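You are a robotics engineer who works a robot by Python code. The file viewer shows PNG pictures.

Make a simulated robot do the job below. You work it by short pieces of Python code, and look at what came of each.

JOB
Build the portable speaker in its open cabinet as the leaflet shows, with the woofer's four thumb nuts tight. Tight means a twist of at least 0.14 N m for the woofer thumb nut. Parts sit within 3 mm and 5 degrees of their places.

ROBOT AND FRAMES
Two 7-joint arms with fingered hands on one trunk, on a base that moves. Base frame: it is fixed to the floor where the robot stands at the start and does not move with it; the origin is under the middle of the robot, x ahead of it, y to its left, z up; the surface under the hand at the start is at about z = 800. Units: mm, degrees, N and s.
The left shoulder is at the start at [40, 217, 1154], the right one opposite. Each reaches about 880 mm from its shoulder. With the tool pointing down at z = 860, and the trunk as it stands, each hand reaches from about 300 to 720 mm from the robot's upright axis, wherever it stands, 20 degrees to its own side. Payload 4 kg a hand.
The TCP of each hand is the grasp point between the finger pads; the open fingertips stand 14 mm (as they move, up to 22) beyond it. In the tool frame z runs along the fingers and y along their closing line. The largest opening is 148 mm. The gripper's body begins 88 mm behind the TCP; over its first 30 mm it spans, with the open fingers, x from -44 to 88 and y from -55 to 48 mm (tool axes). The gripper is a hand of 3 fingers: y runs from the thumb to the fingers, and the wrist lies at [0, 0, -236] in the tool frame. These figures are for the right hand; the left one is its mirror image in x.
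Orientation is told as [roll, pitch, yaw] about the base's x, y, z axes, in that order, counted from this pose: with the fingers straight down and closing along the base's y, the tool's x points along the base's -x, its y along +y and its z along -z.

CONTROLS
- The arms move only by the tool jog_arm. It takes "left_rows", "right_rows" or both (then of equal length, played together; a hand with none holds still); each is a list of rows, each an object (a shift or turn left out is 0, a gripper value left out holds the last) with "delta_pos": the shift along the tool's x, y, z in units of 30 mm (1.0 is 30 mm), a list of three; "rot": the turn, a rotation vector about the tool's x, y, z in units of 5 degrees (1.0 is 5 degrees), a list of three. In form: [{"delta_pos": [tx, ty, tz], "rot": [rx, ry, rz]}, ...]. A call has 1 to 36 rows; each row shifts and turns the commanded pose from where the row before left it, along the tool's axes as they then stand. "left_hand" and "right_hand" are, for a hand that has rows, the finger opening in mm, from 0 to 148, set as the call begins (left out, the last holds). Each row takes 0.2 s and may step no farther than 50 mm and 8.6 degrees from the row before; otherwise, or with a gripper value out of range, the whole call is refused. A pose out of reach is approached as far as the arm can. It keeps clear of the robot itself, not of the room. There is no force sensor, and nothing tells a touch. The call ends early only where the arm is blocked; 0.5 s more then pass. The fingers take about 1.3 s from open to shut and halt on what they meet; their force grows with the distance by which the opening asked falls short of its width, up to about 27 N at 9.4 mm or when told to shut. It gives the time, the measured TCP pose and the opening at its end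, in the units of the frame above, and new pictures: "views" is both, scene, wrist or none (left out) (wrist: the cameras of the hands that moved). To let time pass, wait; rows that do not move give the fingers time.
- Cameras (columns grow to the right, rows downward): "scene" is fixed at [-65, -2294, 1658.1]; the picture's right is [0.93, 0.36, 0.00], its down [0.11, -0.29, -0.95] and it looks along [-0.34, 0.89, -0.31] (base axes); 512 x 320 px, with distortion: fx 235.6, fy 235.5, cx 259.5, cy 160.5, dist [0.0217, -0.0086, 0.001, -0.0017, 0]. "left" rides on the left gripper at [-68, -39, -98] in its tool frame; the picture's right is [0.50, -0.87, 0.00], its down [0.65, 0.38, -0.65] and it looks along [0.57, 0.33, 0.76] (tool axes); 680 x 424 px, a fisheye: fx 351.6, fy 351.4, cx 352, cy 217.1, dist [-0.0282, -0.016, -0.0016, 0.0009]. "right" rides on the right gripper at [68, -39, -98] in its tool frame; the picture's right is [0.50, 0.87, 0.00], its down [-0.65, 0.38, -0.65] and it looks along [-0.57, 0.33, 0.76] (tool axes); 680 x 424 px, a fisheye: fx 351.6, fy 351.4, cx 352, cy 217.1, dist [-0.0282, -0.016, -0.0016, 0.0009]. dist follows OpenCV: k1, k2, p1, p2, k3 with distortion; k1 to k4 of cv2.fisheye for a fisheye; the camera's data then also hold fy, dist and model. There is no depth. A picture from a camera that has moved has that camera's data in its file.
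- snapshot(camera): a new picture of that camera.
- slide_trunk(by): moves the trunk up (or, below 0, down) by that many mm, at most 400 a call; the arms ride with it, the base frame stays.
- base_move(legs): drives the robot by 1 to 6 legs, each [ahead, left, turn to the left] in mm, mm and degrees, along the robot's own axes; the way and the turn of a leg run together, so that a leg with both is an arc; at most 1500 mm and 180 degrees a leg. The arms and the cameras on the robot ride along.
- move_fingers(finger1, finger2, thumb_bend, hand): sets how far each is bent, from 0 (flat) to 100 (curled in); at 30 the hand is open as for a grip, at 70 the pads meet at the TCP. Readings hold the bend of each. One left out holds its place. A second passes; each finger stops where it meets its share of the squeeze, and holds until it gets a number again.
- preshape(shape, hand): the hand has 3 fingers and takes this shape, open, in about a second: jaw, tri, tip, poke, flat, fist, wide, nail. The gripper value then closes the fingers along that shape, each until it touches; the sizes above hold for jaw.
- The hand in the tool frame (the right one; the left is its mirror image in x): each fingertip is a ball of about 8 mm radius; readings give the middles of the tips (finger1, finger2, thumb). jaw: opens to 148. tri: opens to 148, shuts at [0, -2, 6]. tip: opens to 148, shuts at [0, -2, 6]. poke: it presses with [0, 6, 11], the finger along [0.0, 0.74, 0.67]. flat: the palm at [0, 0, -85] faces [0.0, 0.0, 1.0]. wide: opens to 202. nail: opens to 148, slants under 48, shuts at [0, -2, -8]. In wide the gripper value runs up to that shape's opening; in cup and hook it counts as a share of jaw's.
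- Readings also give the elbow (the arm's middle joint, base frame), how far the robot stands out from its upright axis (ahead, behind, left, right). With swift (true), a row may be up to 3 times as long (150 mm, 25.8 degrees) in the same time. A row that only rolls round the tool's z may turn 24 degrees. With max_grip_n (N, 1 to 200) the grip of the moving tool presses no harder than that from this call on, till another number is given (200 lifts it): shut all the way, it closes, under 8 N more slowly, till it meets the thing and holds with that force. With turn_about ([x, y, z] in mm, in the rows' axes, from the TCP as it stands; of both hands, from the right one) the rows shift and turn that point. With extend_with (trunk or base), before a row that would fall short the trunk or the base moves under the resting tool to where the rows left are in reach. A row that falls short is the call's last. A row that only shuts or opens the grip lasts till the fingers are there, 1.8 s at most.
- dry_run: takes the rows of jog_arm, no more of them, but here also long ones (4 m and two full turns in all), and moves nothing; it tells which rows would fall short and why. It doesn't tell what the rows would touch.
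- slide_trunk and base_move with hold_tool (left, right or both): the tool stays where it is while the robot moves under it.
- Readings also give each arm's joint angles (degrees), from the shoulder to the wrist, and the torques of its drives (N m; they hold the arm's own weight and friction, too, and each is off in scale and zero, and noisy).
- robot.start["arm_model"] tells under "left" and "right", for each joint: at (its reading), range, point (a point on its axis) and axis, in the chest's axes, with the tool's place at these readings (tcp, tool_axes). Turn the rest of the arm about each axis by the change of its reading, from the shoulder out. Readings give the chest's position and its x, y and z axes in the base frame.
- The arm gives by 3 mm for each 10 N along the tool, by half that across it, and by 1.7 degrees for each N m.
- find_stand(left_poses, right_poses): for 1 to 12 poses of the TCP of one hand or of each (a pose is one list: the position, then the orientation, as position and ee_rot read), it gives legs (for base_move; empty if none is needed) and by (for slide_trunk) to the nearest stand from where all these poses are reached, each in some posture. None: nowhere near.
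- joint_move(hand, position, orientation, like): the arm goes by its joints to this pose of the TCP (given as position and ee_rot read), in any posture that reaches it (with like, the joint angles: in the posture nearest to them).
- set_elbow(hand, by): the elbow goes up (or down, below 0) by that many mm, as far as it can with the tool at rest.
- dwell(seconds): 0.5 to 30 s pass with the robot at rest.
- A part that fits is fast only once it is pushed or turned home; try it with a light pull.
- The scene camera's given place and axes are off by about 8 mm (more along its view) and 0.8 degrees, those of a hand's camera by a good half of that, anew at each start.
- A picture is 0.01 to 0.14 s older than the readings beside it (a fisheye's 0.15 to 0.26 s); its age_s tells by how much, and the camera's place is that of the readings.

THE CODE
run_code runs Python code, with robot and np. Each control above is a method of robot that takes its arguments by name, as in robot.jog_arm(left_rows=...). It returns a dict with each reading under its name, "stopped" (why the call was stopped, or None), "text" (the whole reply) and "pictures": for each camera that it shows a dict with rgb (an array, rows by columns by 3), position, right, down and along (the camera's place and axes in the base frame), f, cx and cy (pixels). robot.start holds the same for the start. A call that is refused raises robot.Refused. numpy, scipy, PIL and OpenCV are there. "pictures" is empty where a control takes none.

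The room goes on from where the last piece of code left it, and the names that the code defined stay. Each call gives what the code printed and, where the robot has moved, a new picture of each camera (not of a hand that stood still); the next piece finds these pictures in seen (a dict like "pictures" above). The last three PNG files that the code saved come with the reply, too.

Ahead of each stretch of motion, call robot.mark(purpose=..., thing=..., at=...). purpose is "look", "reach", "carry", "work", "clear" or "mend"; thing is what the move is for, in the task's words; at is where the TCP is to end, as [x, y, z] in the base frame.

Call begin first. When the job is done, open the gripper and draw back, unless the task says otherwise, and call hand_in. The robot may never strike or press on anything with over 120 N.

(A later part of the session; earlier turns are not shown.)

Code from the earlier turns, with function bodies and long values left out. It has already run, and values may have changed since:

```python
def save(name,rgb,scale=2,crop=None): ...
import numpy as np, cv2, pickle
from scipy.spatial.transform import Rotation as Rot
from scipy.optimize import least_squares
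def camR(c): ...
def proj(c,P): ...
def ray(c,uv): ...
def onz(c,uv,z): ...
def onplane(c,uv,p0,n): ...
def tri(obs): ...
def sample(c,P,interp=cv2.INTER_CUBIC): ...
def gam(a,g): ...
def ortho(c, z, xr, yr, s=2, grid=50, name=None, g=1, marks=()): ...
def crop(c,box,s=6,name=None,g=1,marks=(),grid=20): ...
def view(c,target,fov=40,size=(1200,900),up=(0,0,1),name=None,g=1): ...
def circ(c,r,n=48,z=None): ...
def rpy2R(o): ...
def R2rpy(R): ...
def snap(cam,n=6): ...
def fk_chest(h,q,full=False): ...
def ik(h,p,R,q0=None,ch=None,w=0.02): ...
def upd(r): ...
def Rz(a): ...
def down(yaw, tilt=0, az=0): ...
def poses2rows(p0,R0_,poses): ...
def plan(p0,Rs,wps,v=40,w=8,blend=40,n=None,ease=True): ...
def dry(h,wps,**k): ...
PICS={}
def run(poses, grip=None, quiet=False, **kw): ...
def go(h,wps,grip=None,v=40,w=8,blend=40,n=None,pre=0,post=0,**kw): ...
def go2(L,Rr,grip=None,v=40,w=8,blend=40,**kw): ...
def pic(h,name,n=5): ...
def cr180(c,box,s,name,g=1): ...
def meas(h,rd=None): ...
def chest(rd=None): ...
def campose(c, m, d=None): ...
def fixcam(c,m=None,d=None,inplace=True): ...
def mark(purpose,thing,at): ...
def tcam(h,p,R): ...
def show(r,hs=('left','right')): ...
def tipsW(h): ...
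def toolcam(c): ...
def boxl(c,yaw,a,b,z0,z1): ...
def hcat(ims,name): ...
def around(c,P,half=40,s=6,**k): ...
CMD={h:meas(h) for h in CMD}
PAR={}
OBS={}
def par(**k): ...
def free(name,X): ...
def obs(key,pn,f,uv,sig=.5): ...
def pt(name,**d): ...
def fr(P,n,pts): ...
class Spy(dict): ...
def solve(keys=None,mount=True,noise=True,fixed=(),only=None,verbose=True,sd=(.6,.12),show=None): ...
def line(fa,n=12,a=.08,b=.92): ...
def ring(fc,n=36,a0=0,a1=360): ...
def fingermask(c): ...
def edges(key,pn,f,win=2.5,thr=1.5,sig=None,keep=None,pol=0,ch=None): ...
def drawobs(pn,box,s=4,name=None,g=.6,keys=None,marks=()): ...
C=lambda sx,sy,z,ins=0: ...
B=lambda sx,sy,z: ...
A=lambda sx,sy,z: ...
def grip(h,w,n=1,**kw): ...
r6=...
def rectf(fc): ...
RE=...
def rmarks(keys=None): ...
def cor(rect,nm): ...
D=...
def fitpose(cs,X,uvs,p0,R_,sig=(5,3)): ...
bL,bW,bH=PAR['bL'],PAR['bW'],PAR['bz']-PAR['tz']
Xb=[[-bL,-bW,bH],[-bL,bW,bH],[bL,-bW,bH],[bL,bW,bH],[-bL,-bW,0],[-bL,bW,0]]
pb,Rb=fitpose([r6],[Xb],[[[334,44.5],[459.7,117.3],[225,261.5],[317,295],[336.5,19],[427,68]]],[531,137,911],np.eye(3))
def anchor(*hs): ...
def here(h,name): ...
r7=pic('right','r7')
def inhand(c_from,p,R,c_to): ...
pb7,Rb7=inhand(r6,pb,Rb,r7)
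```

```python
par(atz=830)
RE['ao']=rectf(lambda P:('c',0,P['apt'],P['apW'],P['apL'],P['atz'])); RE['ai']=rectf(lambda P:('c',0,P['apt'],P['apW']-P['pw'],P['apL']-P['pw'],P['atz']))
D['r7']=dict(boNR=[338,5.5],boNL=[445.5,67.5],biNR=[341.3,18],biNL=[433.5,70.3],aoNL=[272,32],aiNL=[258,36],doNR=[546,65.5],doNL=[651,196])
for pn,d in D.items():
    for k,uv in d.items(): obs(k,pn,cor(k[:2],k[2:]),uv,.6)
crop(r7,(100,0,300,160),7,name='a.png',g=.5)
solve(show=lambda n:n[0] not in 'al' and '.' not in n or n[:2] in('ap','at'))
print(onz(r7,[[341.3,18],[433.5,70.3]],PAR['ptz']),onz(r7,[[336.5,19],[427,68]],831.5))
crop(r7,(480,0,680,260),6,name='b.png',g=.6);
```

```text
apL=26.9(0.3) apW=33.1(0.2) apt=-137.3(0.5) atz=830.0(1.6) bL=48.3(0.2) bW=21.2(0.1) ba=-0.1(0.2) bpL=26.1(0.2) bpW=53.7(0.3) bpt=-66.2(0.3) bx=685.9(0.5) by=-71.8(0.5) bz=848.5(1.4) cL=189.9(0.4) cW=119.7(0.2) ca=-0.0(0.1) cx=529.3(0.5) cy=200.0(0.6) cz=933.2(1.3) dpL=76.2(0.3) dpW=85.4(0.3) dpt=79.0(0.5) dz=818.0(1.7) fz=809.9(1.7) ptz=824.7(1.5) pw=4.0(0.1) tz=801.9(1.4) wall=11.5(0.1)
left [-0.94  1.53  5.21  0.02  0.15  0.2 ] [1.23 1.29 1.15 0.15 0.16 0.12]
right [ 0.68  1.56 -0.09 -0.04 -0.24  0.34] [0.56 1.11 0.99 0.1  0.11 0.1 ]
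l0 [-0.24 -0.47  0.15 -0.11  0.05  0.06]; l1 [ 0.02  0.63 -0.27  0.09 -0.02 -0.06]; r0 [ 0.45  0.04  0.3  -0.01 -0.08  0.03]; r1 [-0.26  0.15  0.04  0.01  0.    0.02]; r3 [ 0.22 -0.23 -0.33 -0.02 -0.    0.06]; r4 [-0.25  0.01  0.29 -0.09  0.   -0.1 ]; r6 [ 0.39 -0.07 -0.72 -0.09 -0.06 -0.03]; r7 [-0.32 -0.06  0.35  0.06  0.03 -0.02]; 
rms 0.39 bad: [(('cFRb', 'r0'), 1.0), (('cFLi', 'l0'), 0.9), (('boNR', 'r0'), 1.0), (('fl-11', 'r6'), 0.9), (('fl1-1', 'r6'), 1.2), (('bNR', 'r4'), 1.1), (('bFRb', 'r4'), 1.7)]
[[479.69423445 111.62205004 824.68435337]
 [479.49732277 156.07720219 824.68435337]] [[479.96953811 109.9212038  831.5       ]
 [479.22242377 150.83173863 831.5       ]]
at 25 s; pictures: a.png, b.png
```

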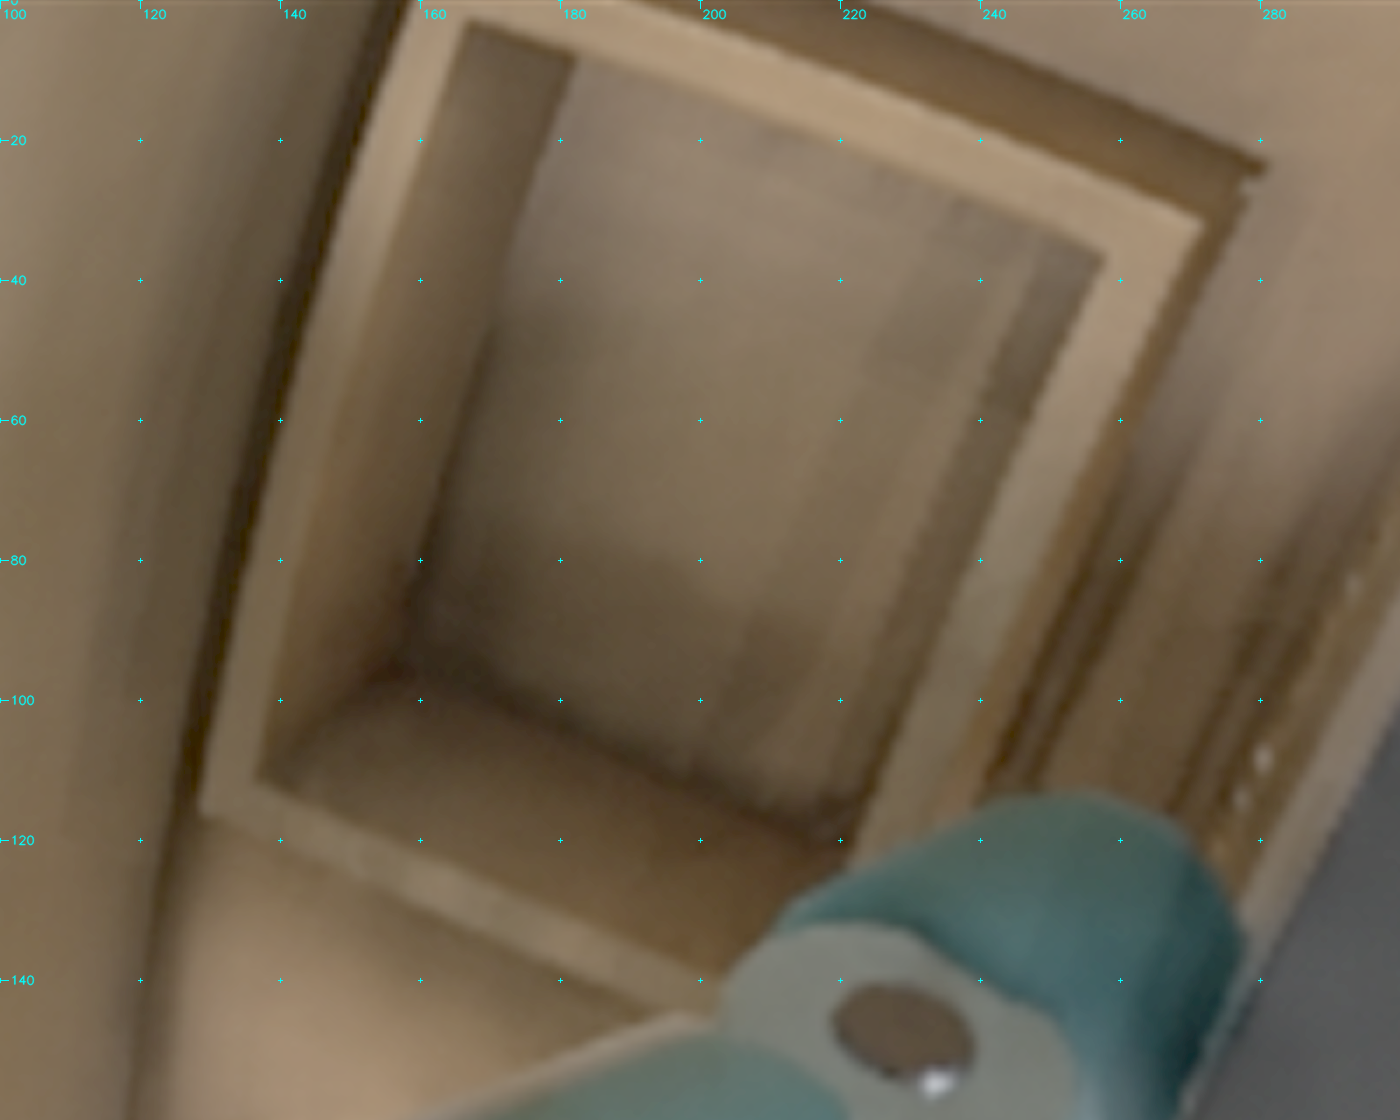

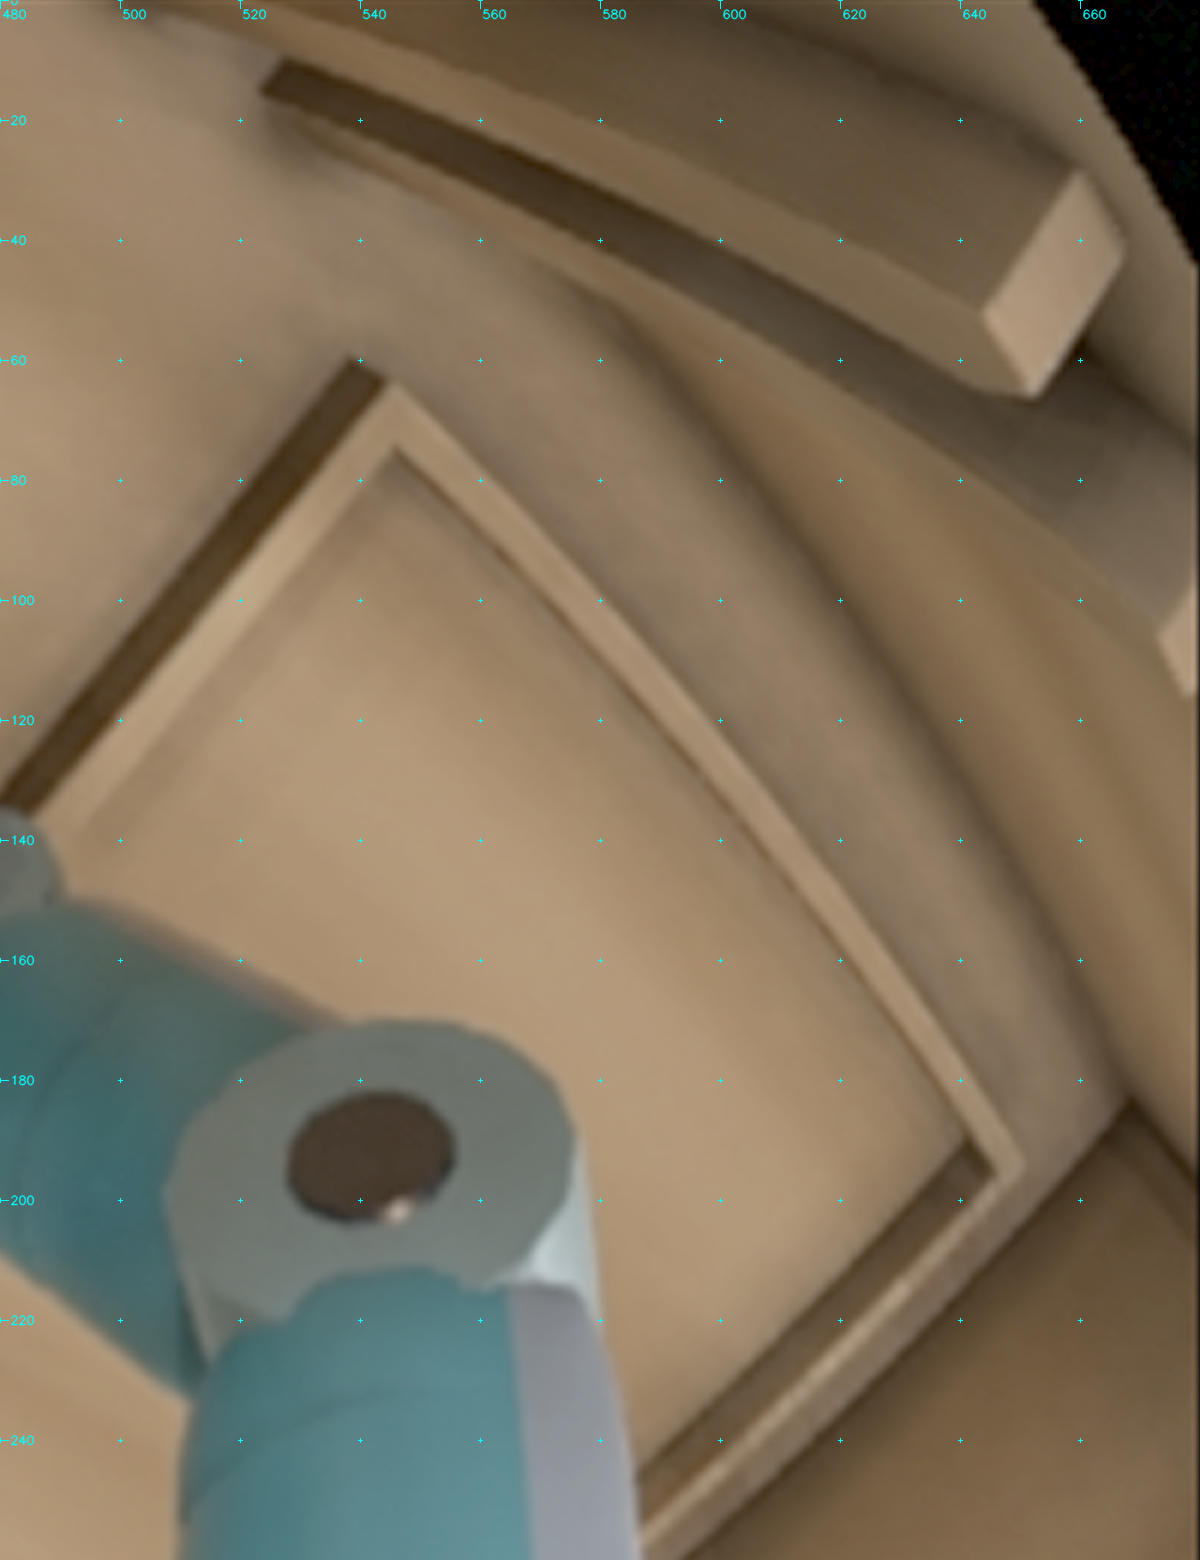

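```python
D['r7'].update(aiNR=[166.7,2.5],aiFR=[136.5,110.8],aoFR=[128.3,116],diNR=[546,74.5])
for k,uv in D['r7'].items(): obs(k,'r7',cor(k[:2],k[2:]),uv,.6)
def rel(h,d,R=None): return (CMD[h][0]+np.array(d,float),CMD[h][1] if R is None else R)
p=CMD['right'][0]
run({'right':[rel('right',d) for d in([1.4,2.7,-2],[1.4,2.7,-4],[1.4,2.7,-8],[1.4,2.7,-12])]})
r8=pic('right','r8')
crop(r8,(200,0,520,300),4.5,name='a.png',g=.55,marks=rmarks(['bo']));
```

```text
right [529.3 146.2 857.6] [-0.  -0.1  0. ] err [-1.  -1.1 -2.4] [-0.  -0.1  0. ] w 50.4 bend [61.0, 60.0, 55.0] tips [[20.6, 16.2, 3.8], [-21.2, 15.6, 4.2], [0.0, -37.9, 6.6]] 
  q [79.7, 22.0, -87.0, 105.8, -136.3, 111.9, 136.8] tq [15.76, -0.96, 8.19, 2.21, -0.28, -0.14, 0.01]
clock 25.8 chest [  83.3  199.9 1152.9]
at 26 s; pictures: scene, right, a.png
```

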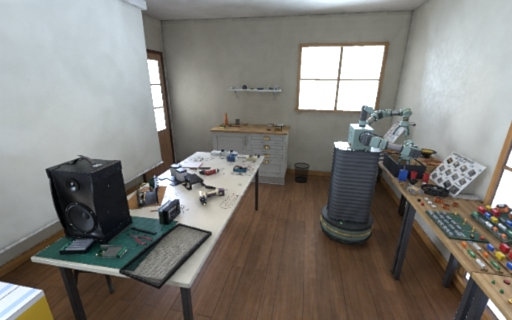

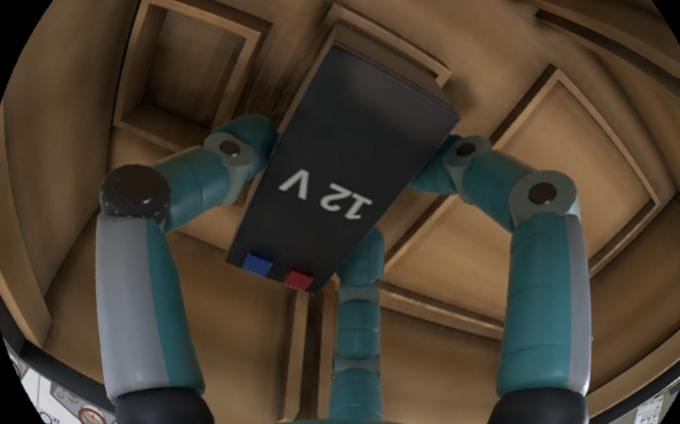

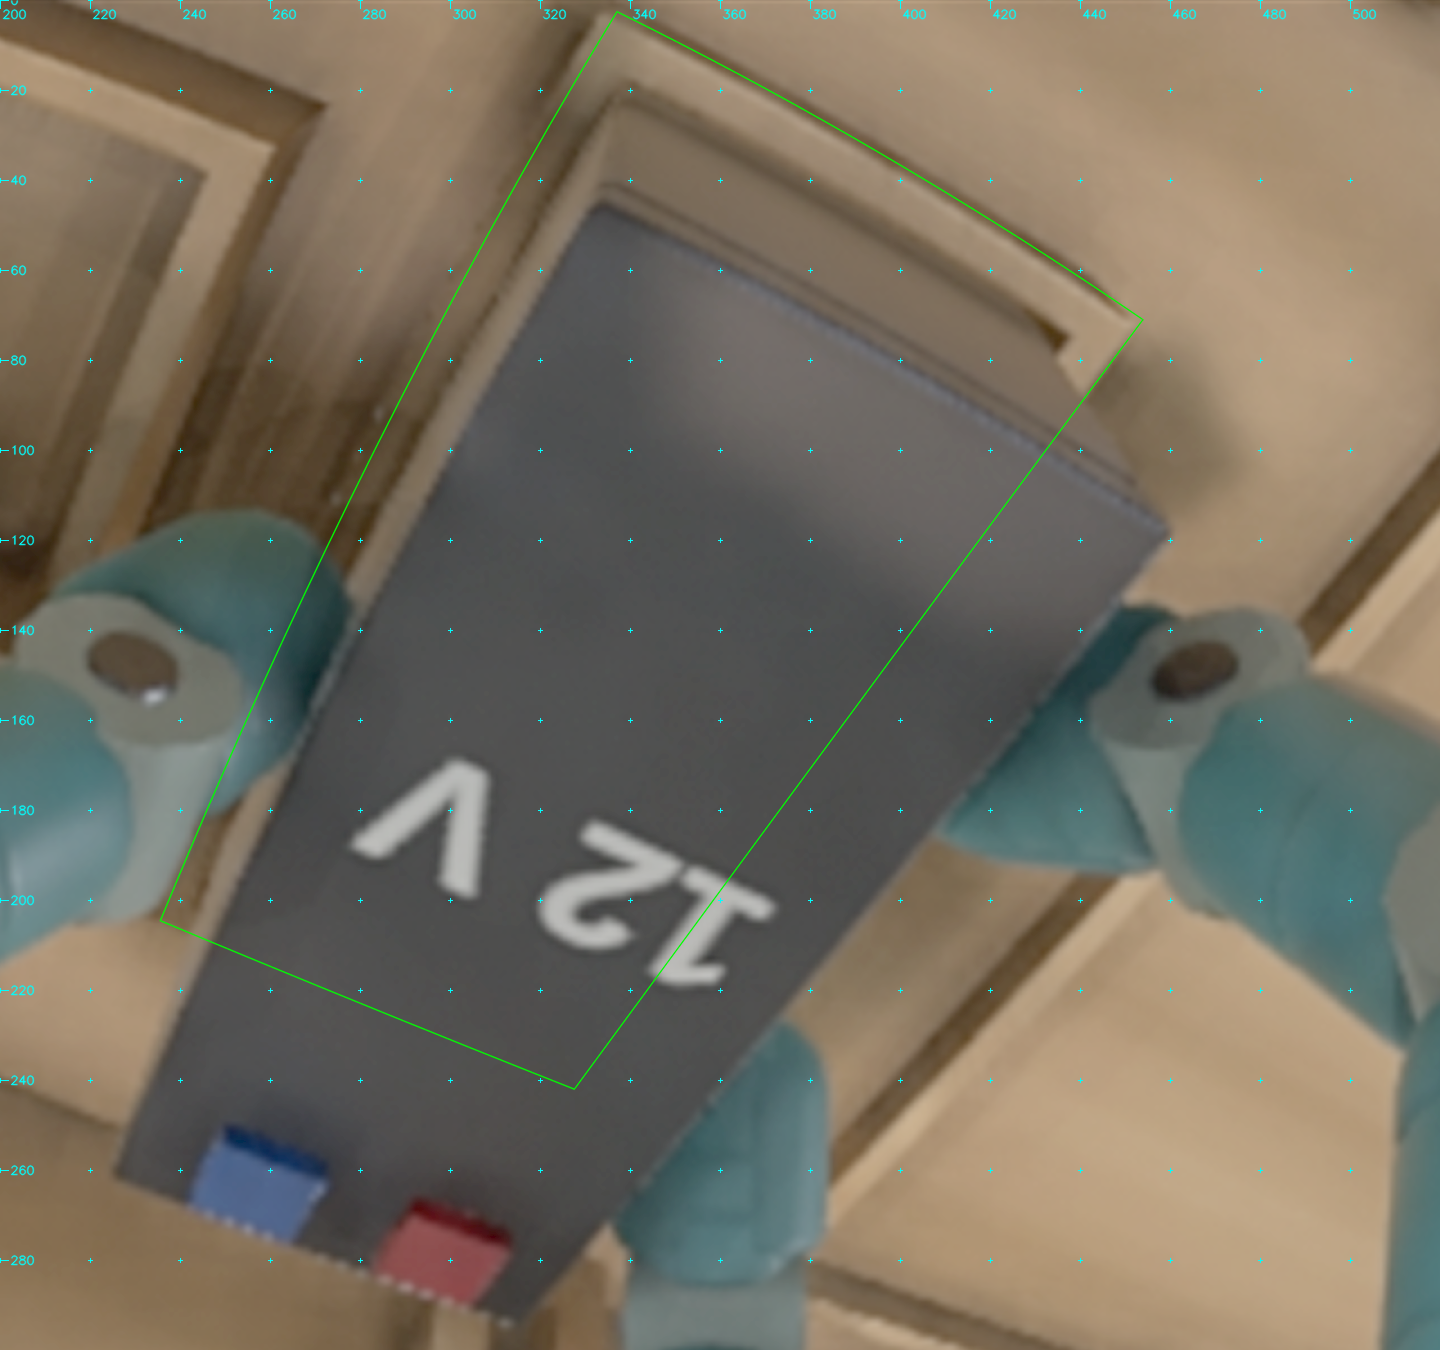

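```python
run({'right':[rel('right',[0,0,d]) for d in(-4,-8,-11,-13)]})
r9=pic('right','r9')
hcat([crop(r8,(200,0,520,300),2.7,g=.55),crop(r9,(200,0,520,300),2.7,g=.55)],'a.png')
```

```text
right [530.7 146.1 852.9] [-0.2 -0.3 -0.1] err [ 0.4 -1.2  5.9] [-0.2 -0.3 -0.1] w 51.3 bend [61.0, 61.0, 54.0] tips [[20.6, 16.2, 3.8], [-19.6, 15.6, 3.2], [-0.1, -37.5, 5.7]] 
  q [79.2, 21.7, -87.4, 104.9, -136.8, 111.4, 136.6] tq [10.24, -0.8, 3.54, 0.29, -1.02, -0.87, -0.08]
clock 27.2 chest [  81.5  200.8 1154.4]
at 27 s; pictures: scene, right, a.png
```

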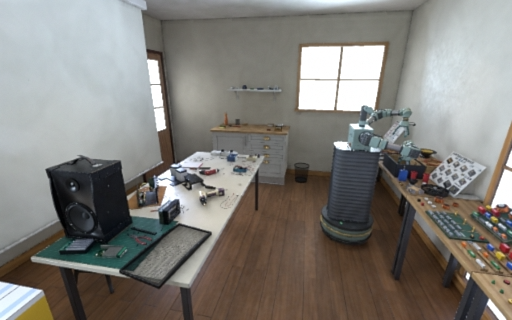

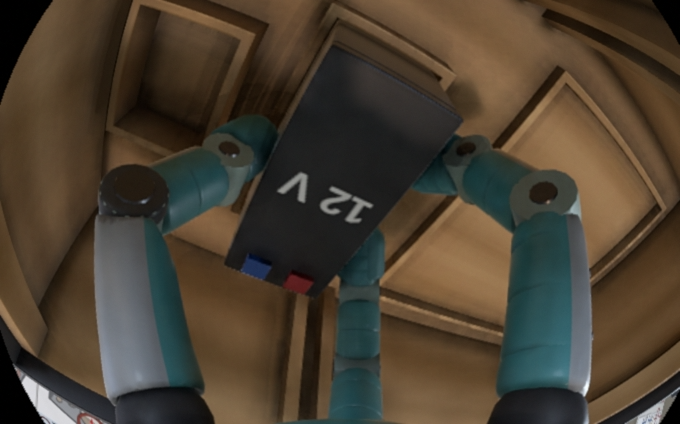

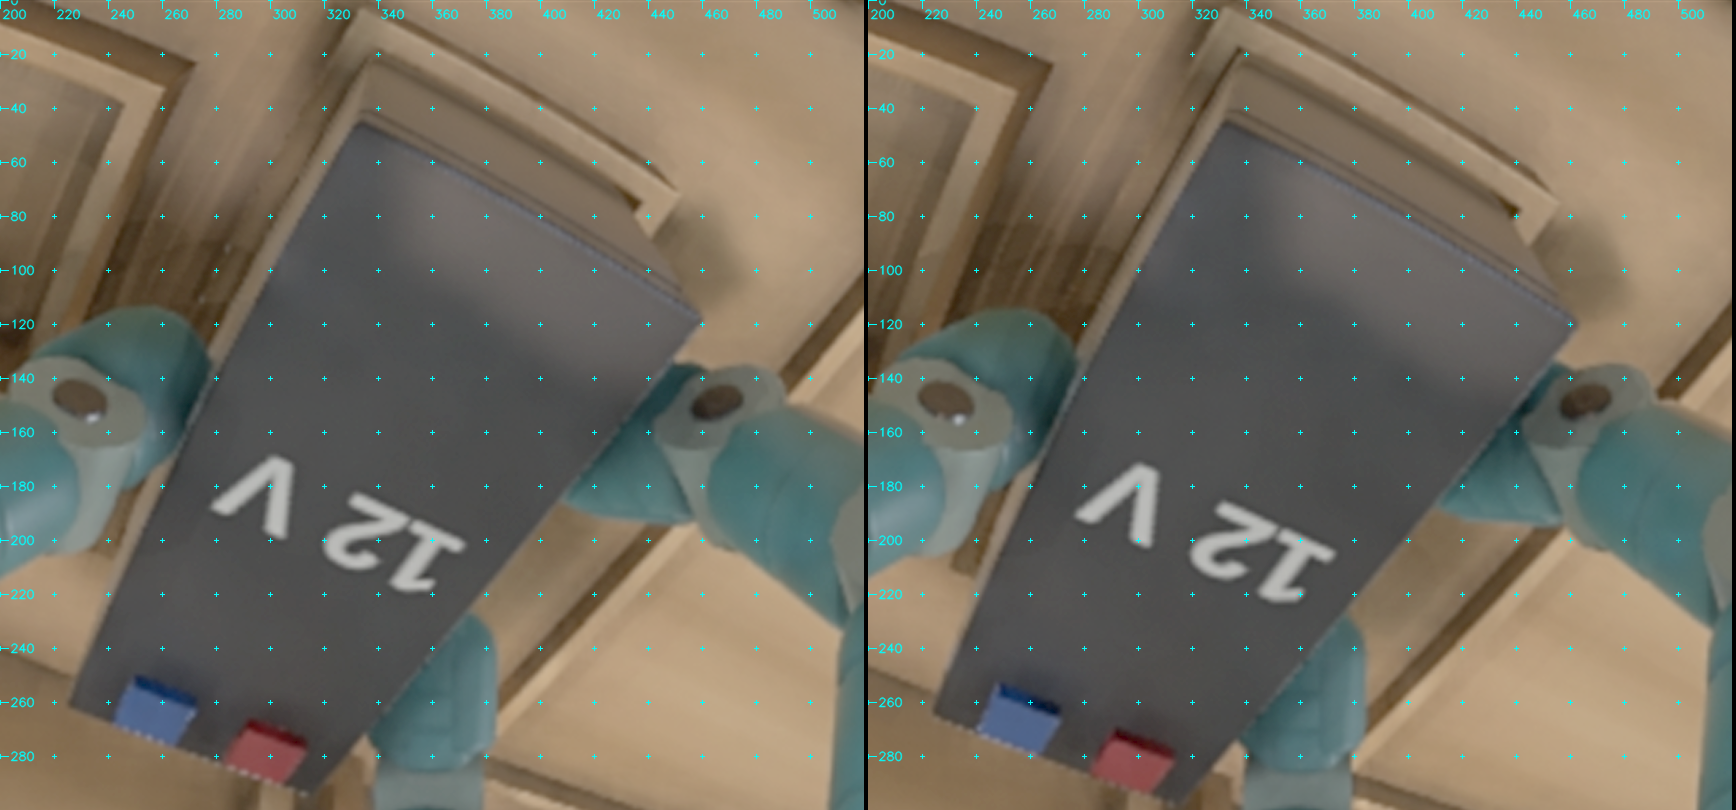

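```python
mark('clear','battery',[530,146,975])
p=CMD['right'][0].copy()
ps=[rel('right',[0,0,4]),rel('right',[0,0,6]),rel('right',[0,0,7])]; ps+=plan(*ps[-1],[([530,146,975],None)],v=40)
run({'right':ps},{'right':72})
r10=pic('right','r10')
anchor('right')
mark('reach','amp',[456,-44,908])
go('right',[([500,60,985],down(-14)),([456.1,-43.8,985],down(-27)),([456.1,-43.8,955],None)],grip=44)
r11=pic('right','r11')
save('a.png',r10['rgb'],2); save('b.png',r11['rgb'],2.5)
```

```text
right [527.6 144.4 974.3] [ 0.1 -0.2 -0.1] err [-2.4 -1.6 -0.7] [ 0.1 -0.2 -0.1] w 71.3 bend [51.0, 51.0, 51.0] tips [[37.4, 22.4, 5.3], [-36.9, 22.0, 6.0], [0.3, -43.5, 5.8]] 
  q [92.1, 22.0, -81.9, 106.4, -127.4, 120.8, 133.4] tq [14.4, -0.25, 6.81, 0.74, 0.0, -0.06, -0.12]
clock 29.6 chest [  82.4  199.5 1152.4]
right [456.5 -41.5 953.2] [  0.1  -0.2 -27. ] err [ 0.4  2.3 -1.8] [-0.  -0.2  0. ] w 44.2 bend [58.0, 58.0, 58.0] tips [[26.9, 14.8, 6.1], [-26.2, 15.2, 6.2], [-0.1, -29.8, 6.0]] 
  q [85.7, 54.6, -76.5, 129.8, -128.6, 123.0, 149.5] tq [9.56, 0.23, 6.26, 0.48, -0.14, 0.02, 0.01]
clock 32.6 chest [  82.3  199.3 1153. ]
at 33 s; pictures: scene, right, a.png, b.png
```

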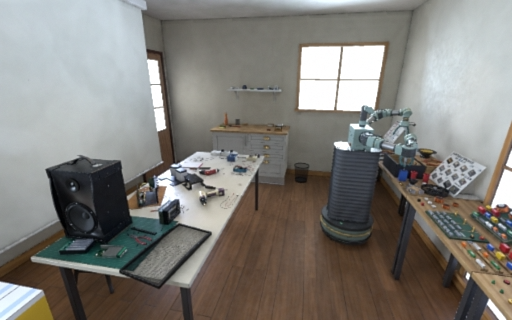

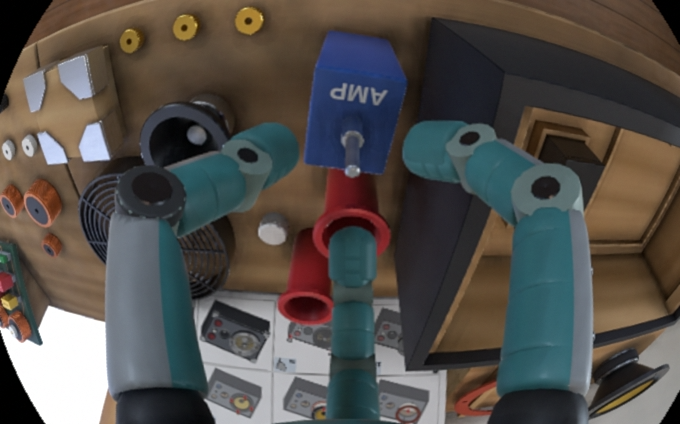

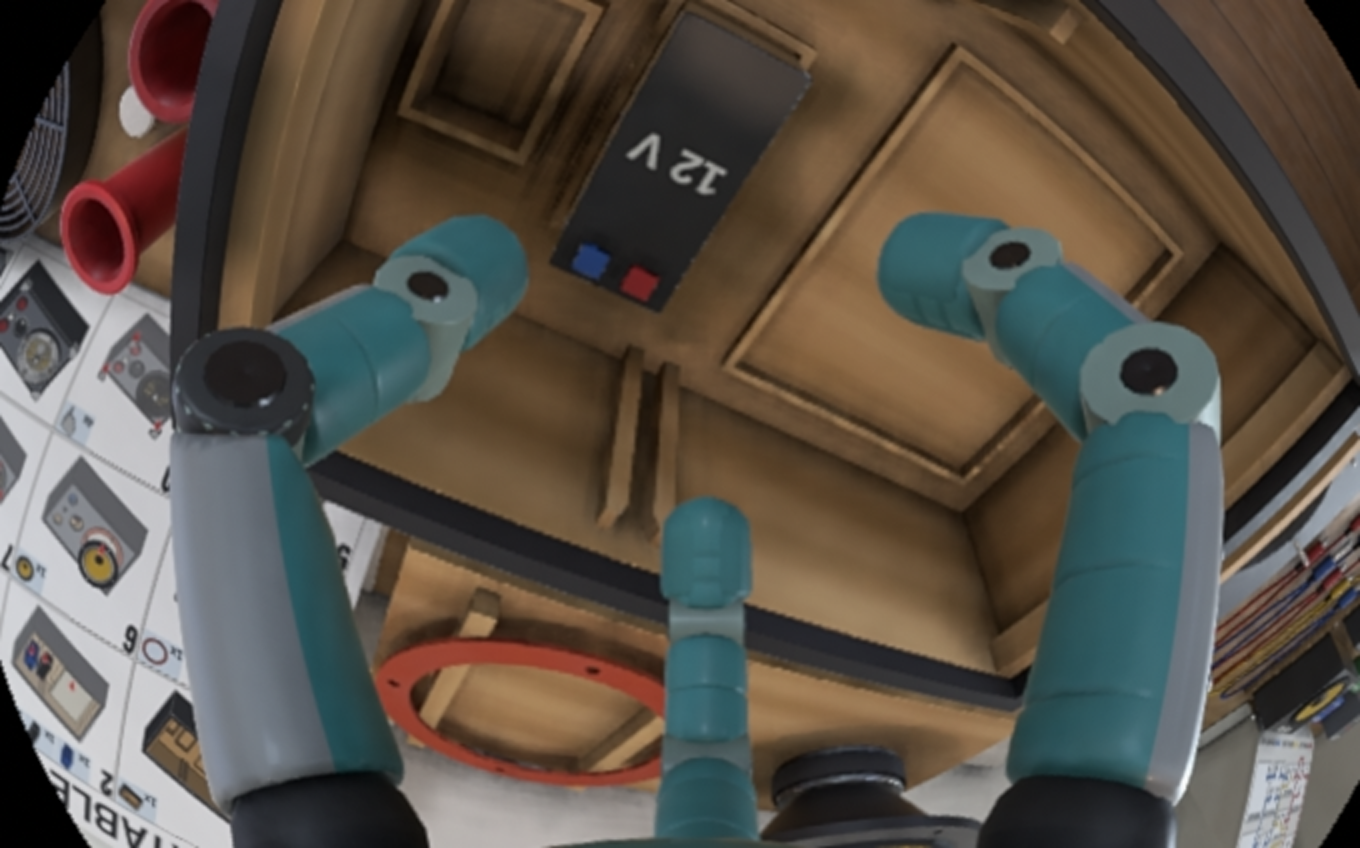

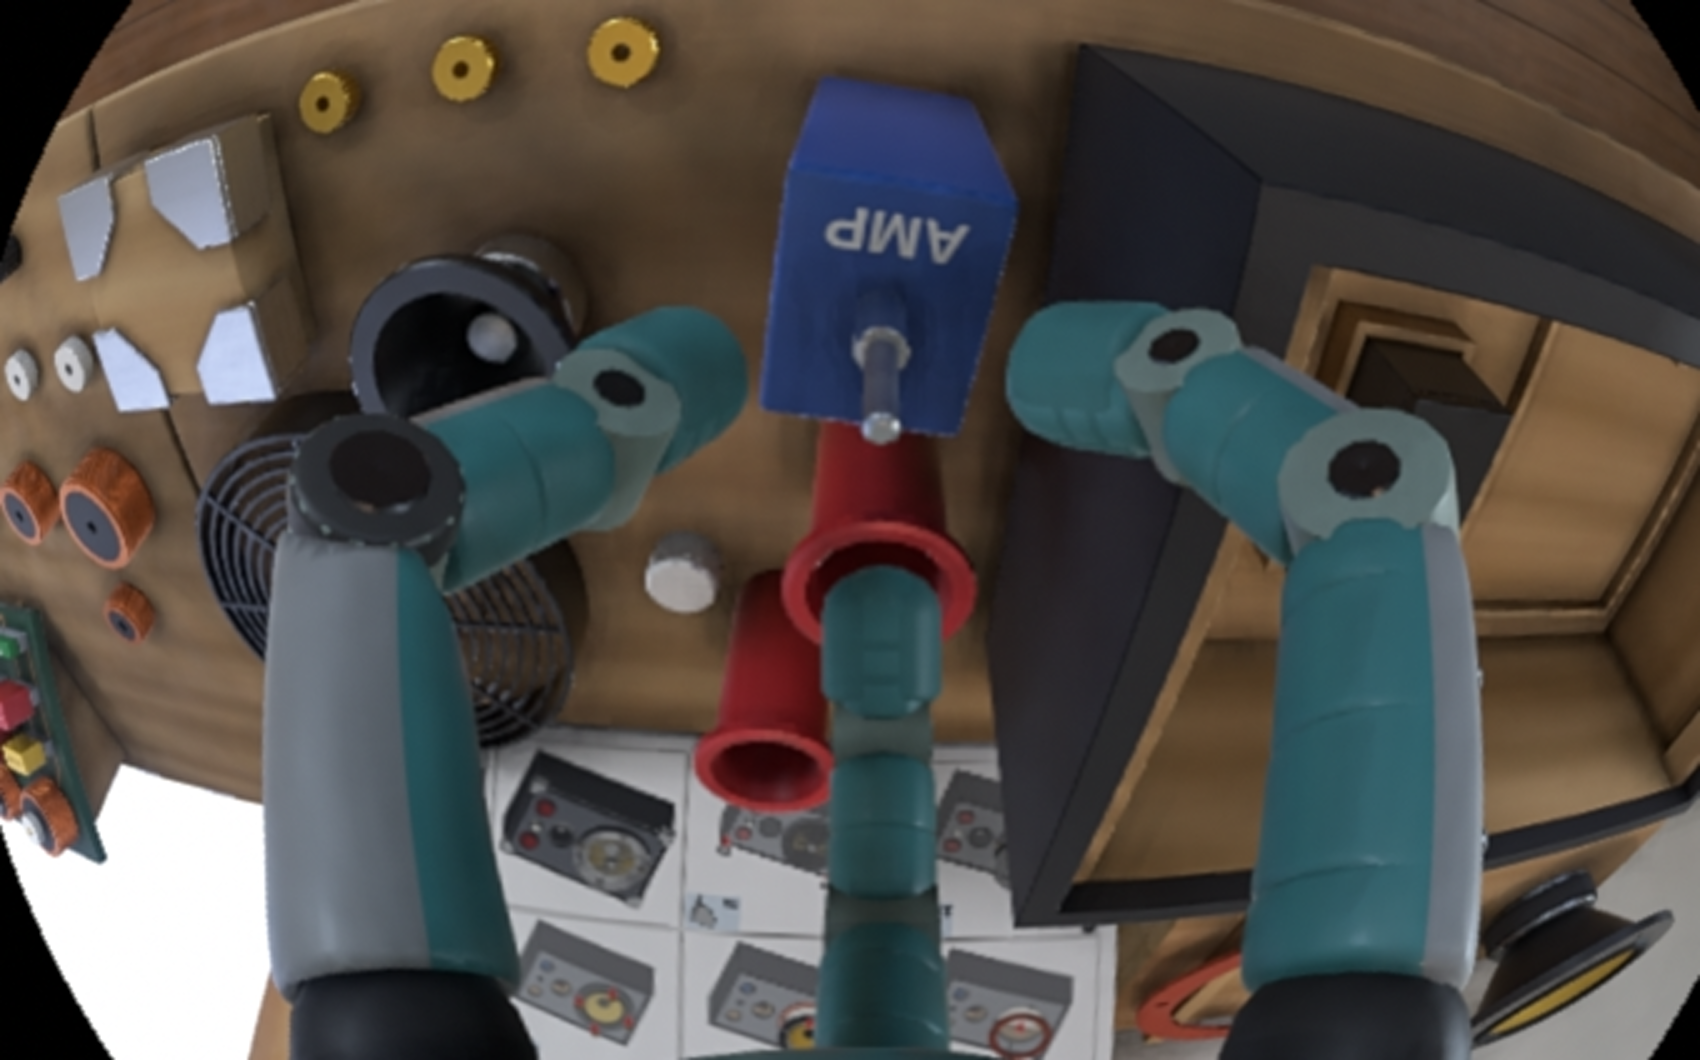

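```python
crop(r11,(220,0,560,260),4.6,name='a.png',g=.6)
crop(r10,(180,0,440,290),4.6,name='b.png',g=.5,marks=boxl([PAR['cx'],PAR['cy']+PAR['bpt']],0,2*bL,2*bW,814+bH,814+bH));
```

```text
at 33 s; pictures: a.png, b.png
```

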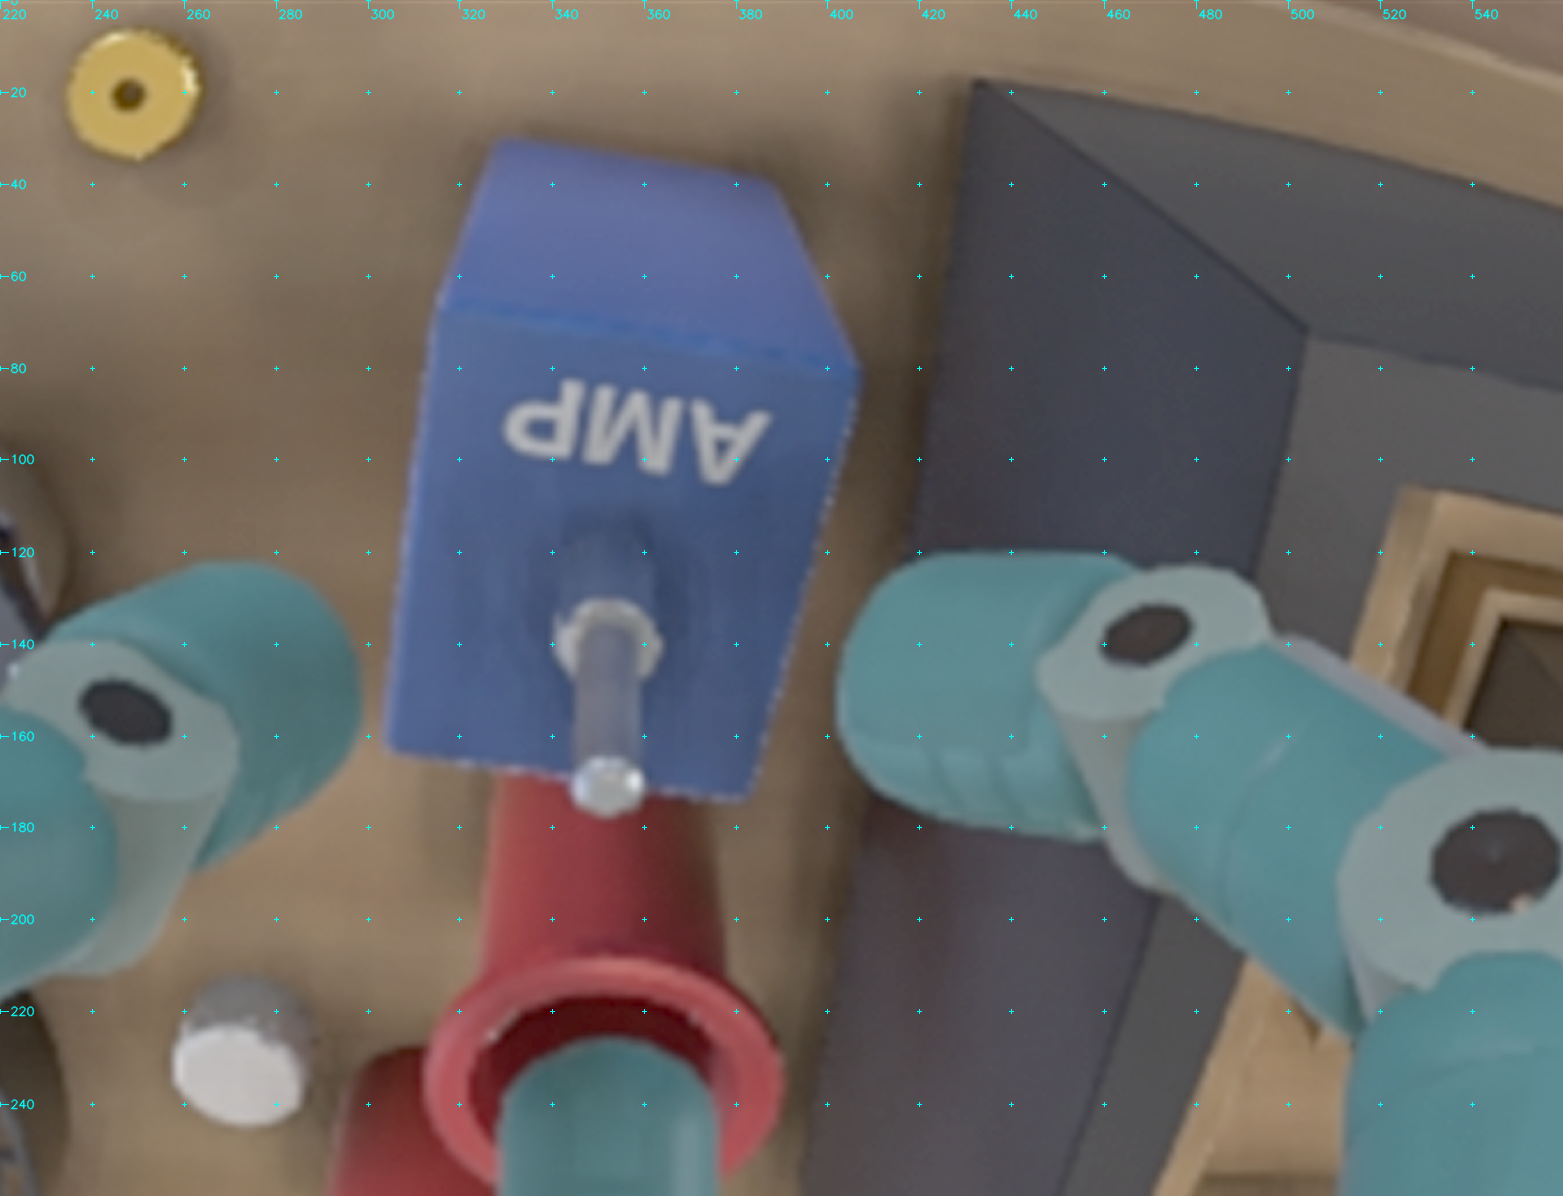

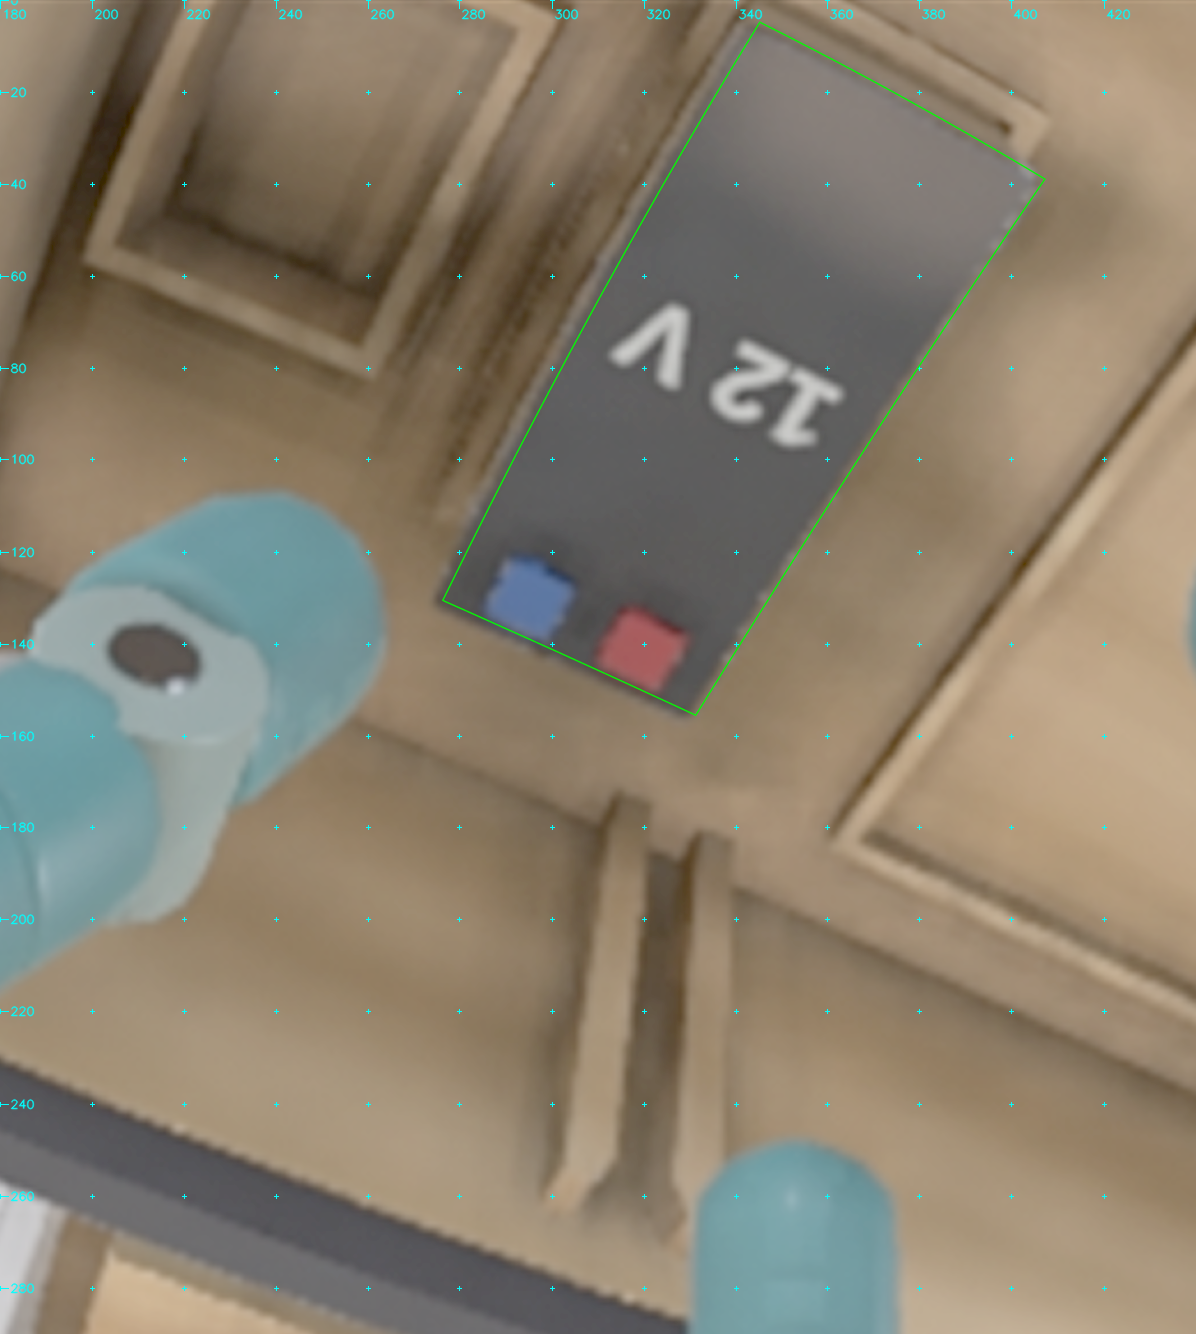

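```python
par(abz=910)
for k,f,uv in(('aNR',A(-1,-1,'az'),[314.5,66]),('aNL',A(-1,1,'az'),[407,80.5]),('aFR',A(1,-1,'az'),[303.7,163]),('aFL',A(1,1,'az'),[383,174]),('aNRb',A(-1,-1,'tz'),[327.5,30]),('aNLb',A(-1,1,'tz'),[388.5,39.5]),('aS',A(0,0,'ash'),[352,171]),('aB',A(0,0,'abz'),[352.2,140]),('cNRt',C(-1,-1,'cz'),[504,72]),('cNRb',C(-1,-1,'tz'),[432,17.3]),('cFRt',C(1,-1,'cz'),[405.7,369.7])): obs(k,'r11',f,uv,.6)
pt('nut1',r0=[338.2,71],r11=[247.8,20.7]); pt('nut2',r0=[298.7,58.3],r11=[184,27.3]); pt('nut3',r0=[256.5,48.7],r3=[660.3,126],r11=[128.7,41.1]); pt('knob',r0=[297.2,195.3],r3=[463.5,85.5],r11=[271.8,233.5])
D['r10']=dict(boNL=[409,27],aoFR=[198,56.5],aoFL=[261,82.5],doFR=[361.5,183])
for k,uv in D['r10'].items(): obs(k,'r10',cor(k[:2],k[2:]),uv,.6)
solve(show=lambda n:n[0] in 'ank' or n in('tz','cz','cx','cy'))
d=r11['d'][:3]; print(d)
tgt=np.array([PAR['ax'],PAR['ay'],PAR['az']+16.5])-d
anchor('right')
go('right',[([tgt[0],tgt[1],940],down(-27)),(tgt,None)],v=16,blend=8)
r12=pic('right','r12'); crop(r12,(220,60,490,300),5,name='a.png',g=.6,marks=[np.linspace([*meas('right')[0][:2],890],[*meas('right')[0][:2],940],10)]);
```

```text
aL=21.7(0.1) aW=27.5(0.2) aa=-6.8(0.2) abz=910.4(1.5) apL=26.7(0.2) apW=32.8(0.2) apt=-137.3(0.4) ash=935.7(1.4) atz=830.3(1.5) ax=455.9(0.5) ay=-43.2(0.5) az=892.9(1.4) cx=529.6(0.5) cy=200.1(0.5) cz=933.4(1.3) knob.x=610.4(0.6) knob.y=-113.1(0.5) knob.z=814.6(1.5) nut1.x=415.0(0.7) nut1.y=-116.0(0.7) nut1.z=810.6(2.4) nut2.x=414.2(0.7) nut2.y=-165.7(0.9) nut2.z=810.5(2.2) nut3.x=416.1(0.7) nut3.y=-218.2(0.8) nut3.z=810.6(1.6) nut4.x=689.8(0.7) nut4.y=157.4(3.6) nut4.z=809.1(2.5) tz=802.0(1.3)
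left [-0.97  1.77  4.93  0.08  0.09  0.23] [1.18 1.24 1.13 0.14 0.15 0.12]
right [ 0.72  1.81 -0.24 -0.1  -0.31  0.32] [0.51 1.01 0.97 0.09 0.1  0.09]
r0 [ 0.32  0.52  0.17  0.01 -0.03  0.03]; r1 [-0.35  0.4  -0.07  0.05 -0.    0.05]; r10 [-0.16  0.42 -0.08  0.07 -0.   -0.  ]; r11 [ 0.09 -1.11  0.39 -0.06 -0.06 -0.  ]; r3 [ 0.26 -0.36 -0.61 -0.02 -0.03  0.06]; r4 [-0.15  0.02  0.23 -0.08  0.01 -0.1 ]; r6 [ 0.38 -0.02 -0.98 -0.08 -0.02 -0.05]; r7 [-0.18 -0.05  0.85 -0.02 -0.   -0.01]; 
rms 0.43 bad: [(('cFRb', 'r0'), 0.9), (('cFRb', 'r3'), 0.9), (('cFLi', 'l0'), 0.8), (('boNR', 'r0'), 0.9), (('fl-11', 'r6'), 0.9), (('fl1-1', 'r6'), 1.2), (('bNR', 'r4'), 1.1), (('bNL', 'r4'), 0.8), (('bFRb', 'r4'), 1.9), (('aiFR', 'r7'), 0.8), (('aoFR', 'r10'), 1.1), (('aoFL', 'r10'), 1.2)]
[ 0.09486109 -1.1076965   0.38954569]
right [455.5 -43.4 910.9] [ -0.2   0.1 -27. ] err [-0.3 -1.3  1.9] [-0.1  0.2  0. ] w 44.2 bend [58.0, 58.0, 58.0] tips [[26.9, 14.8, 6.1], [-26.2, 15.2, 6.2], [-0.1, -29.8, 6.0]] 
  q [79.9, 54.9, -78.4, 129.9, -132.5, 118.8, 150.9] tq [9.32, 1.8, 5.57, 1.52, -0.14, -0.13, -0.08]
clock 34.1 chest [  82.3  199.2 1153. ]
at 34 s; pictures: scene, right, a.png
```

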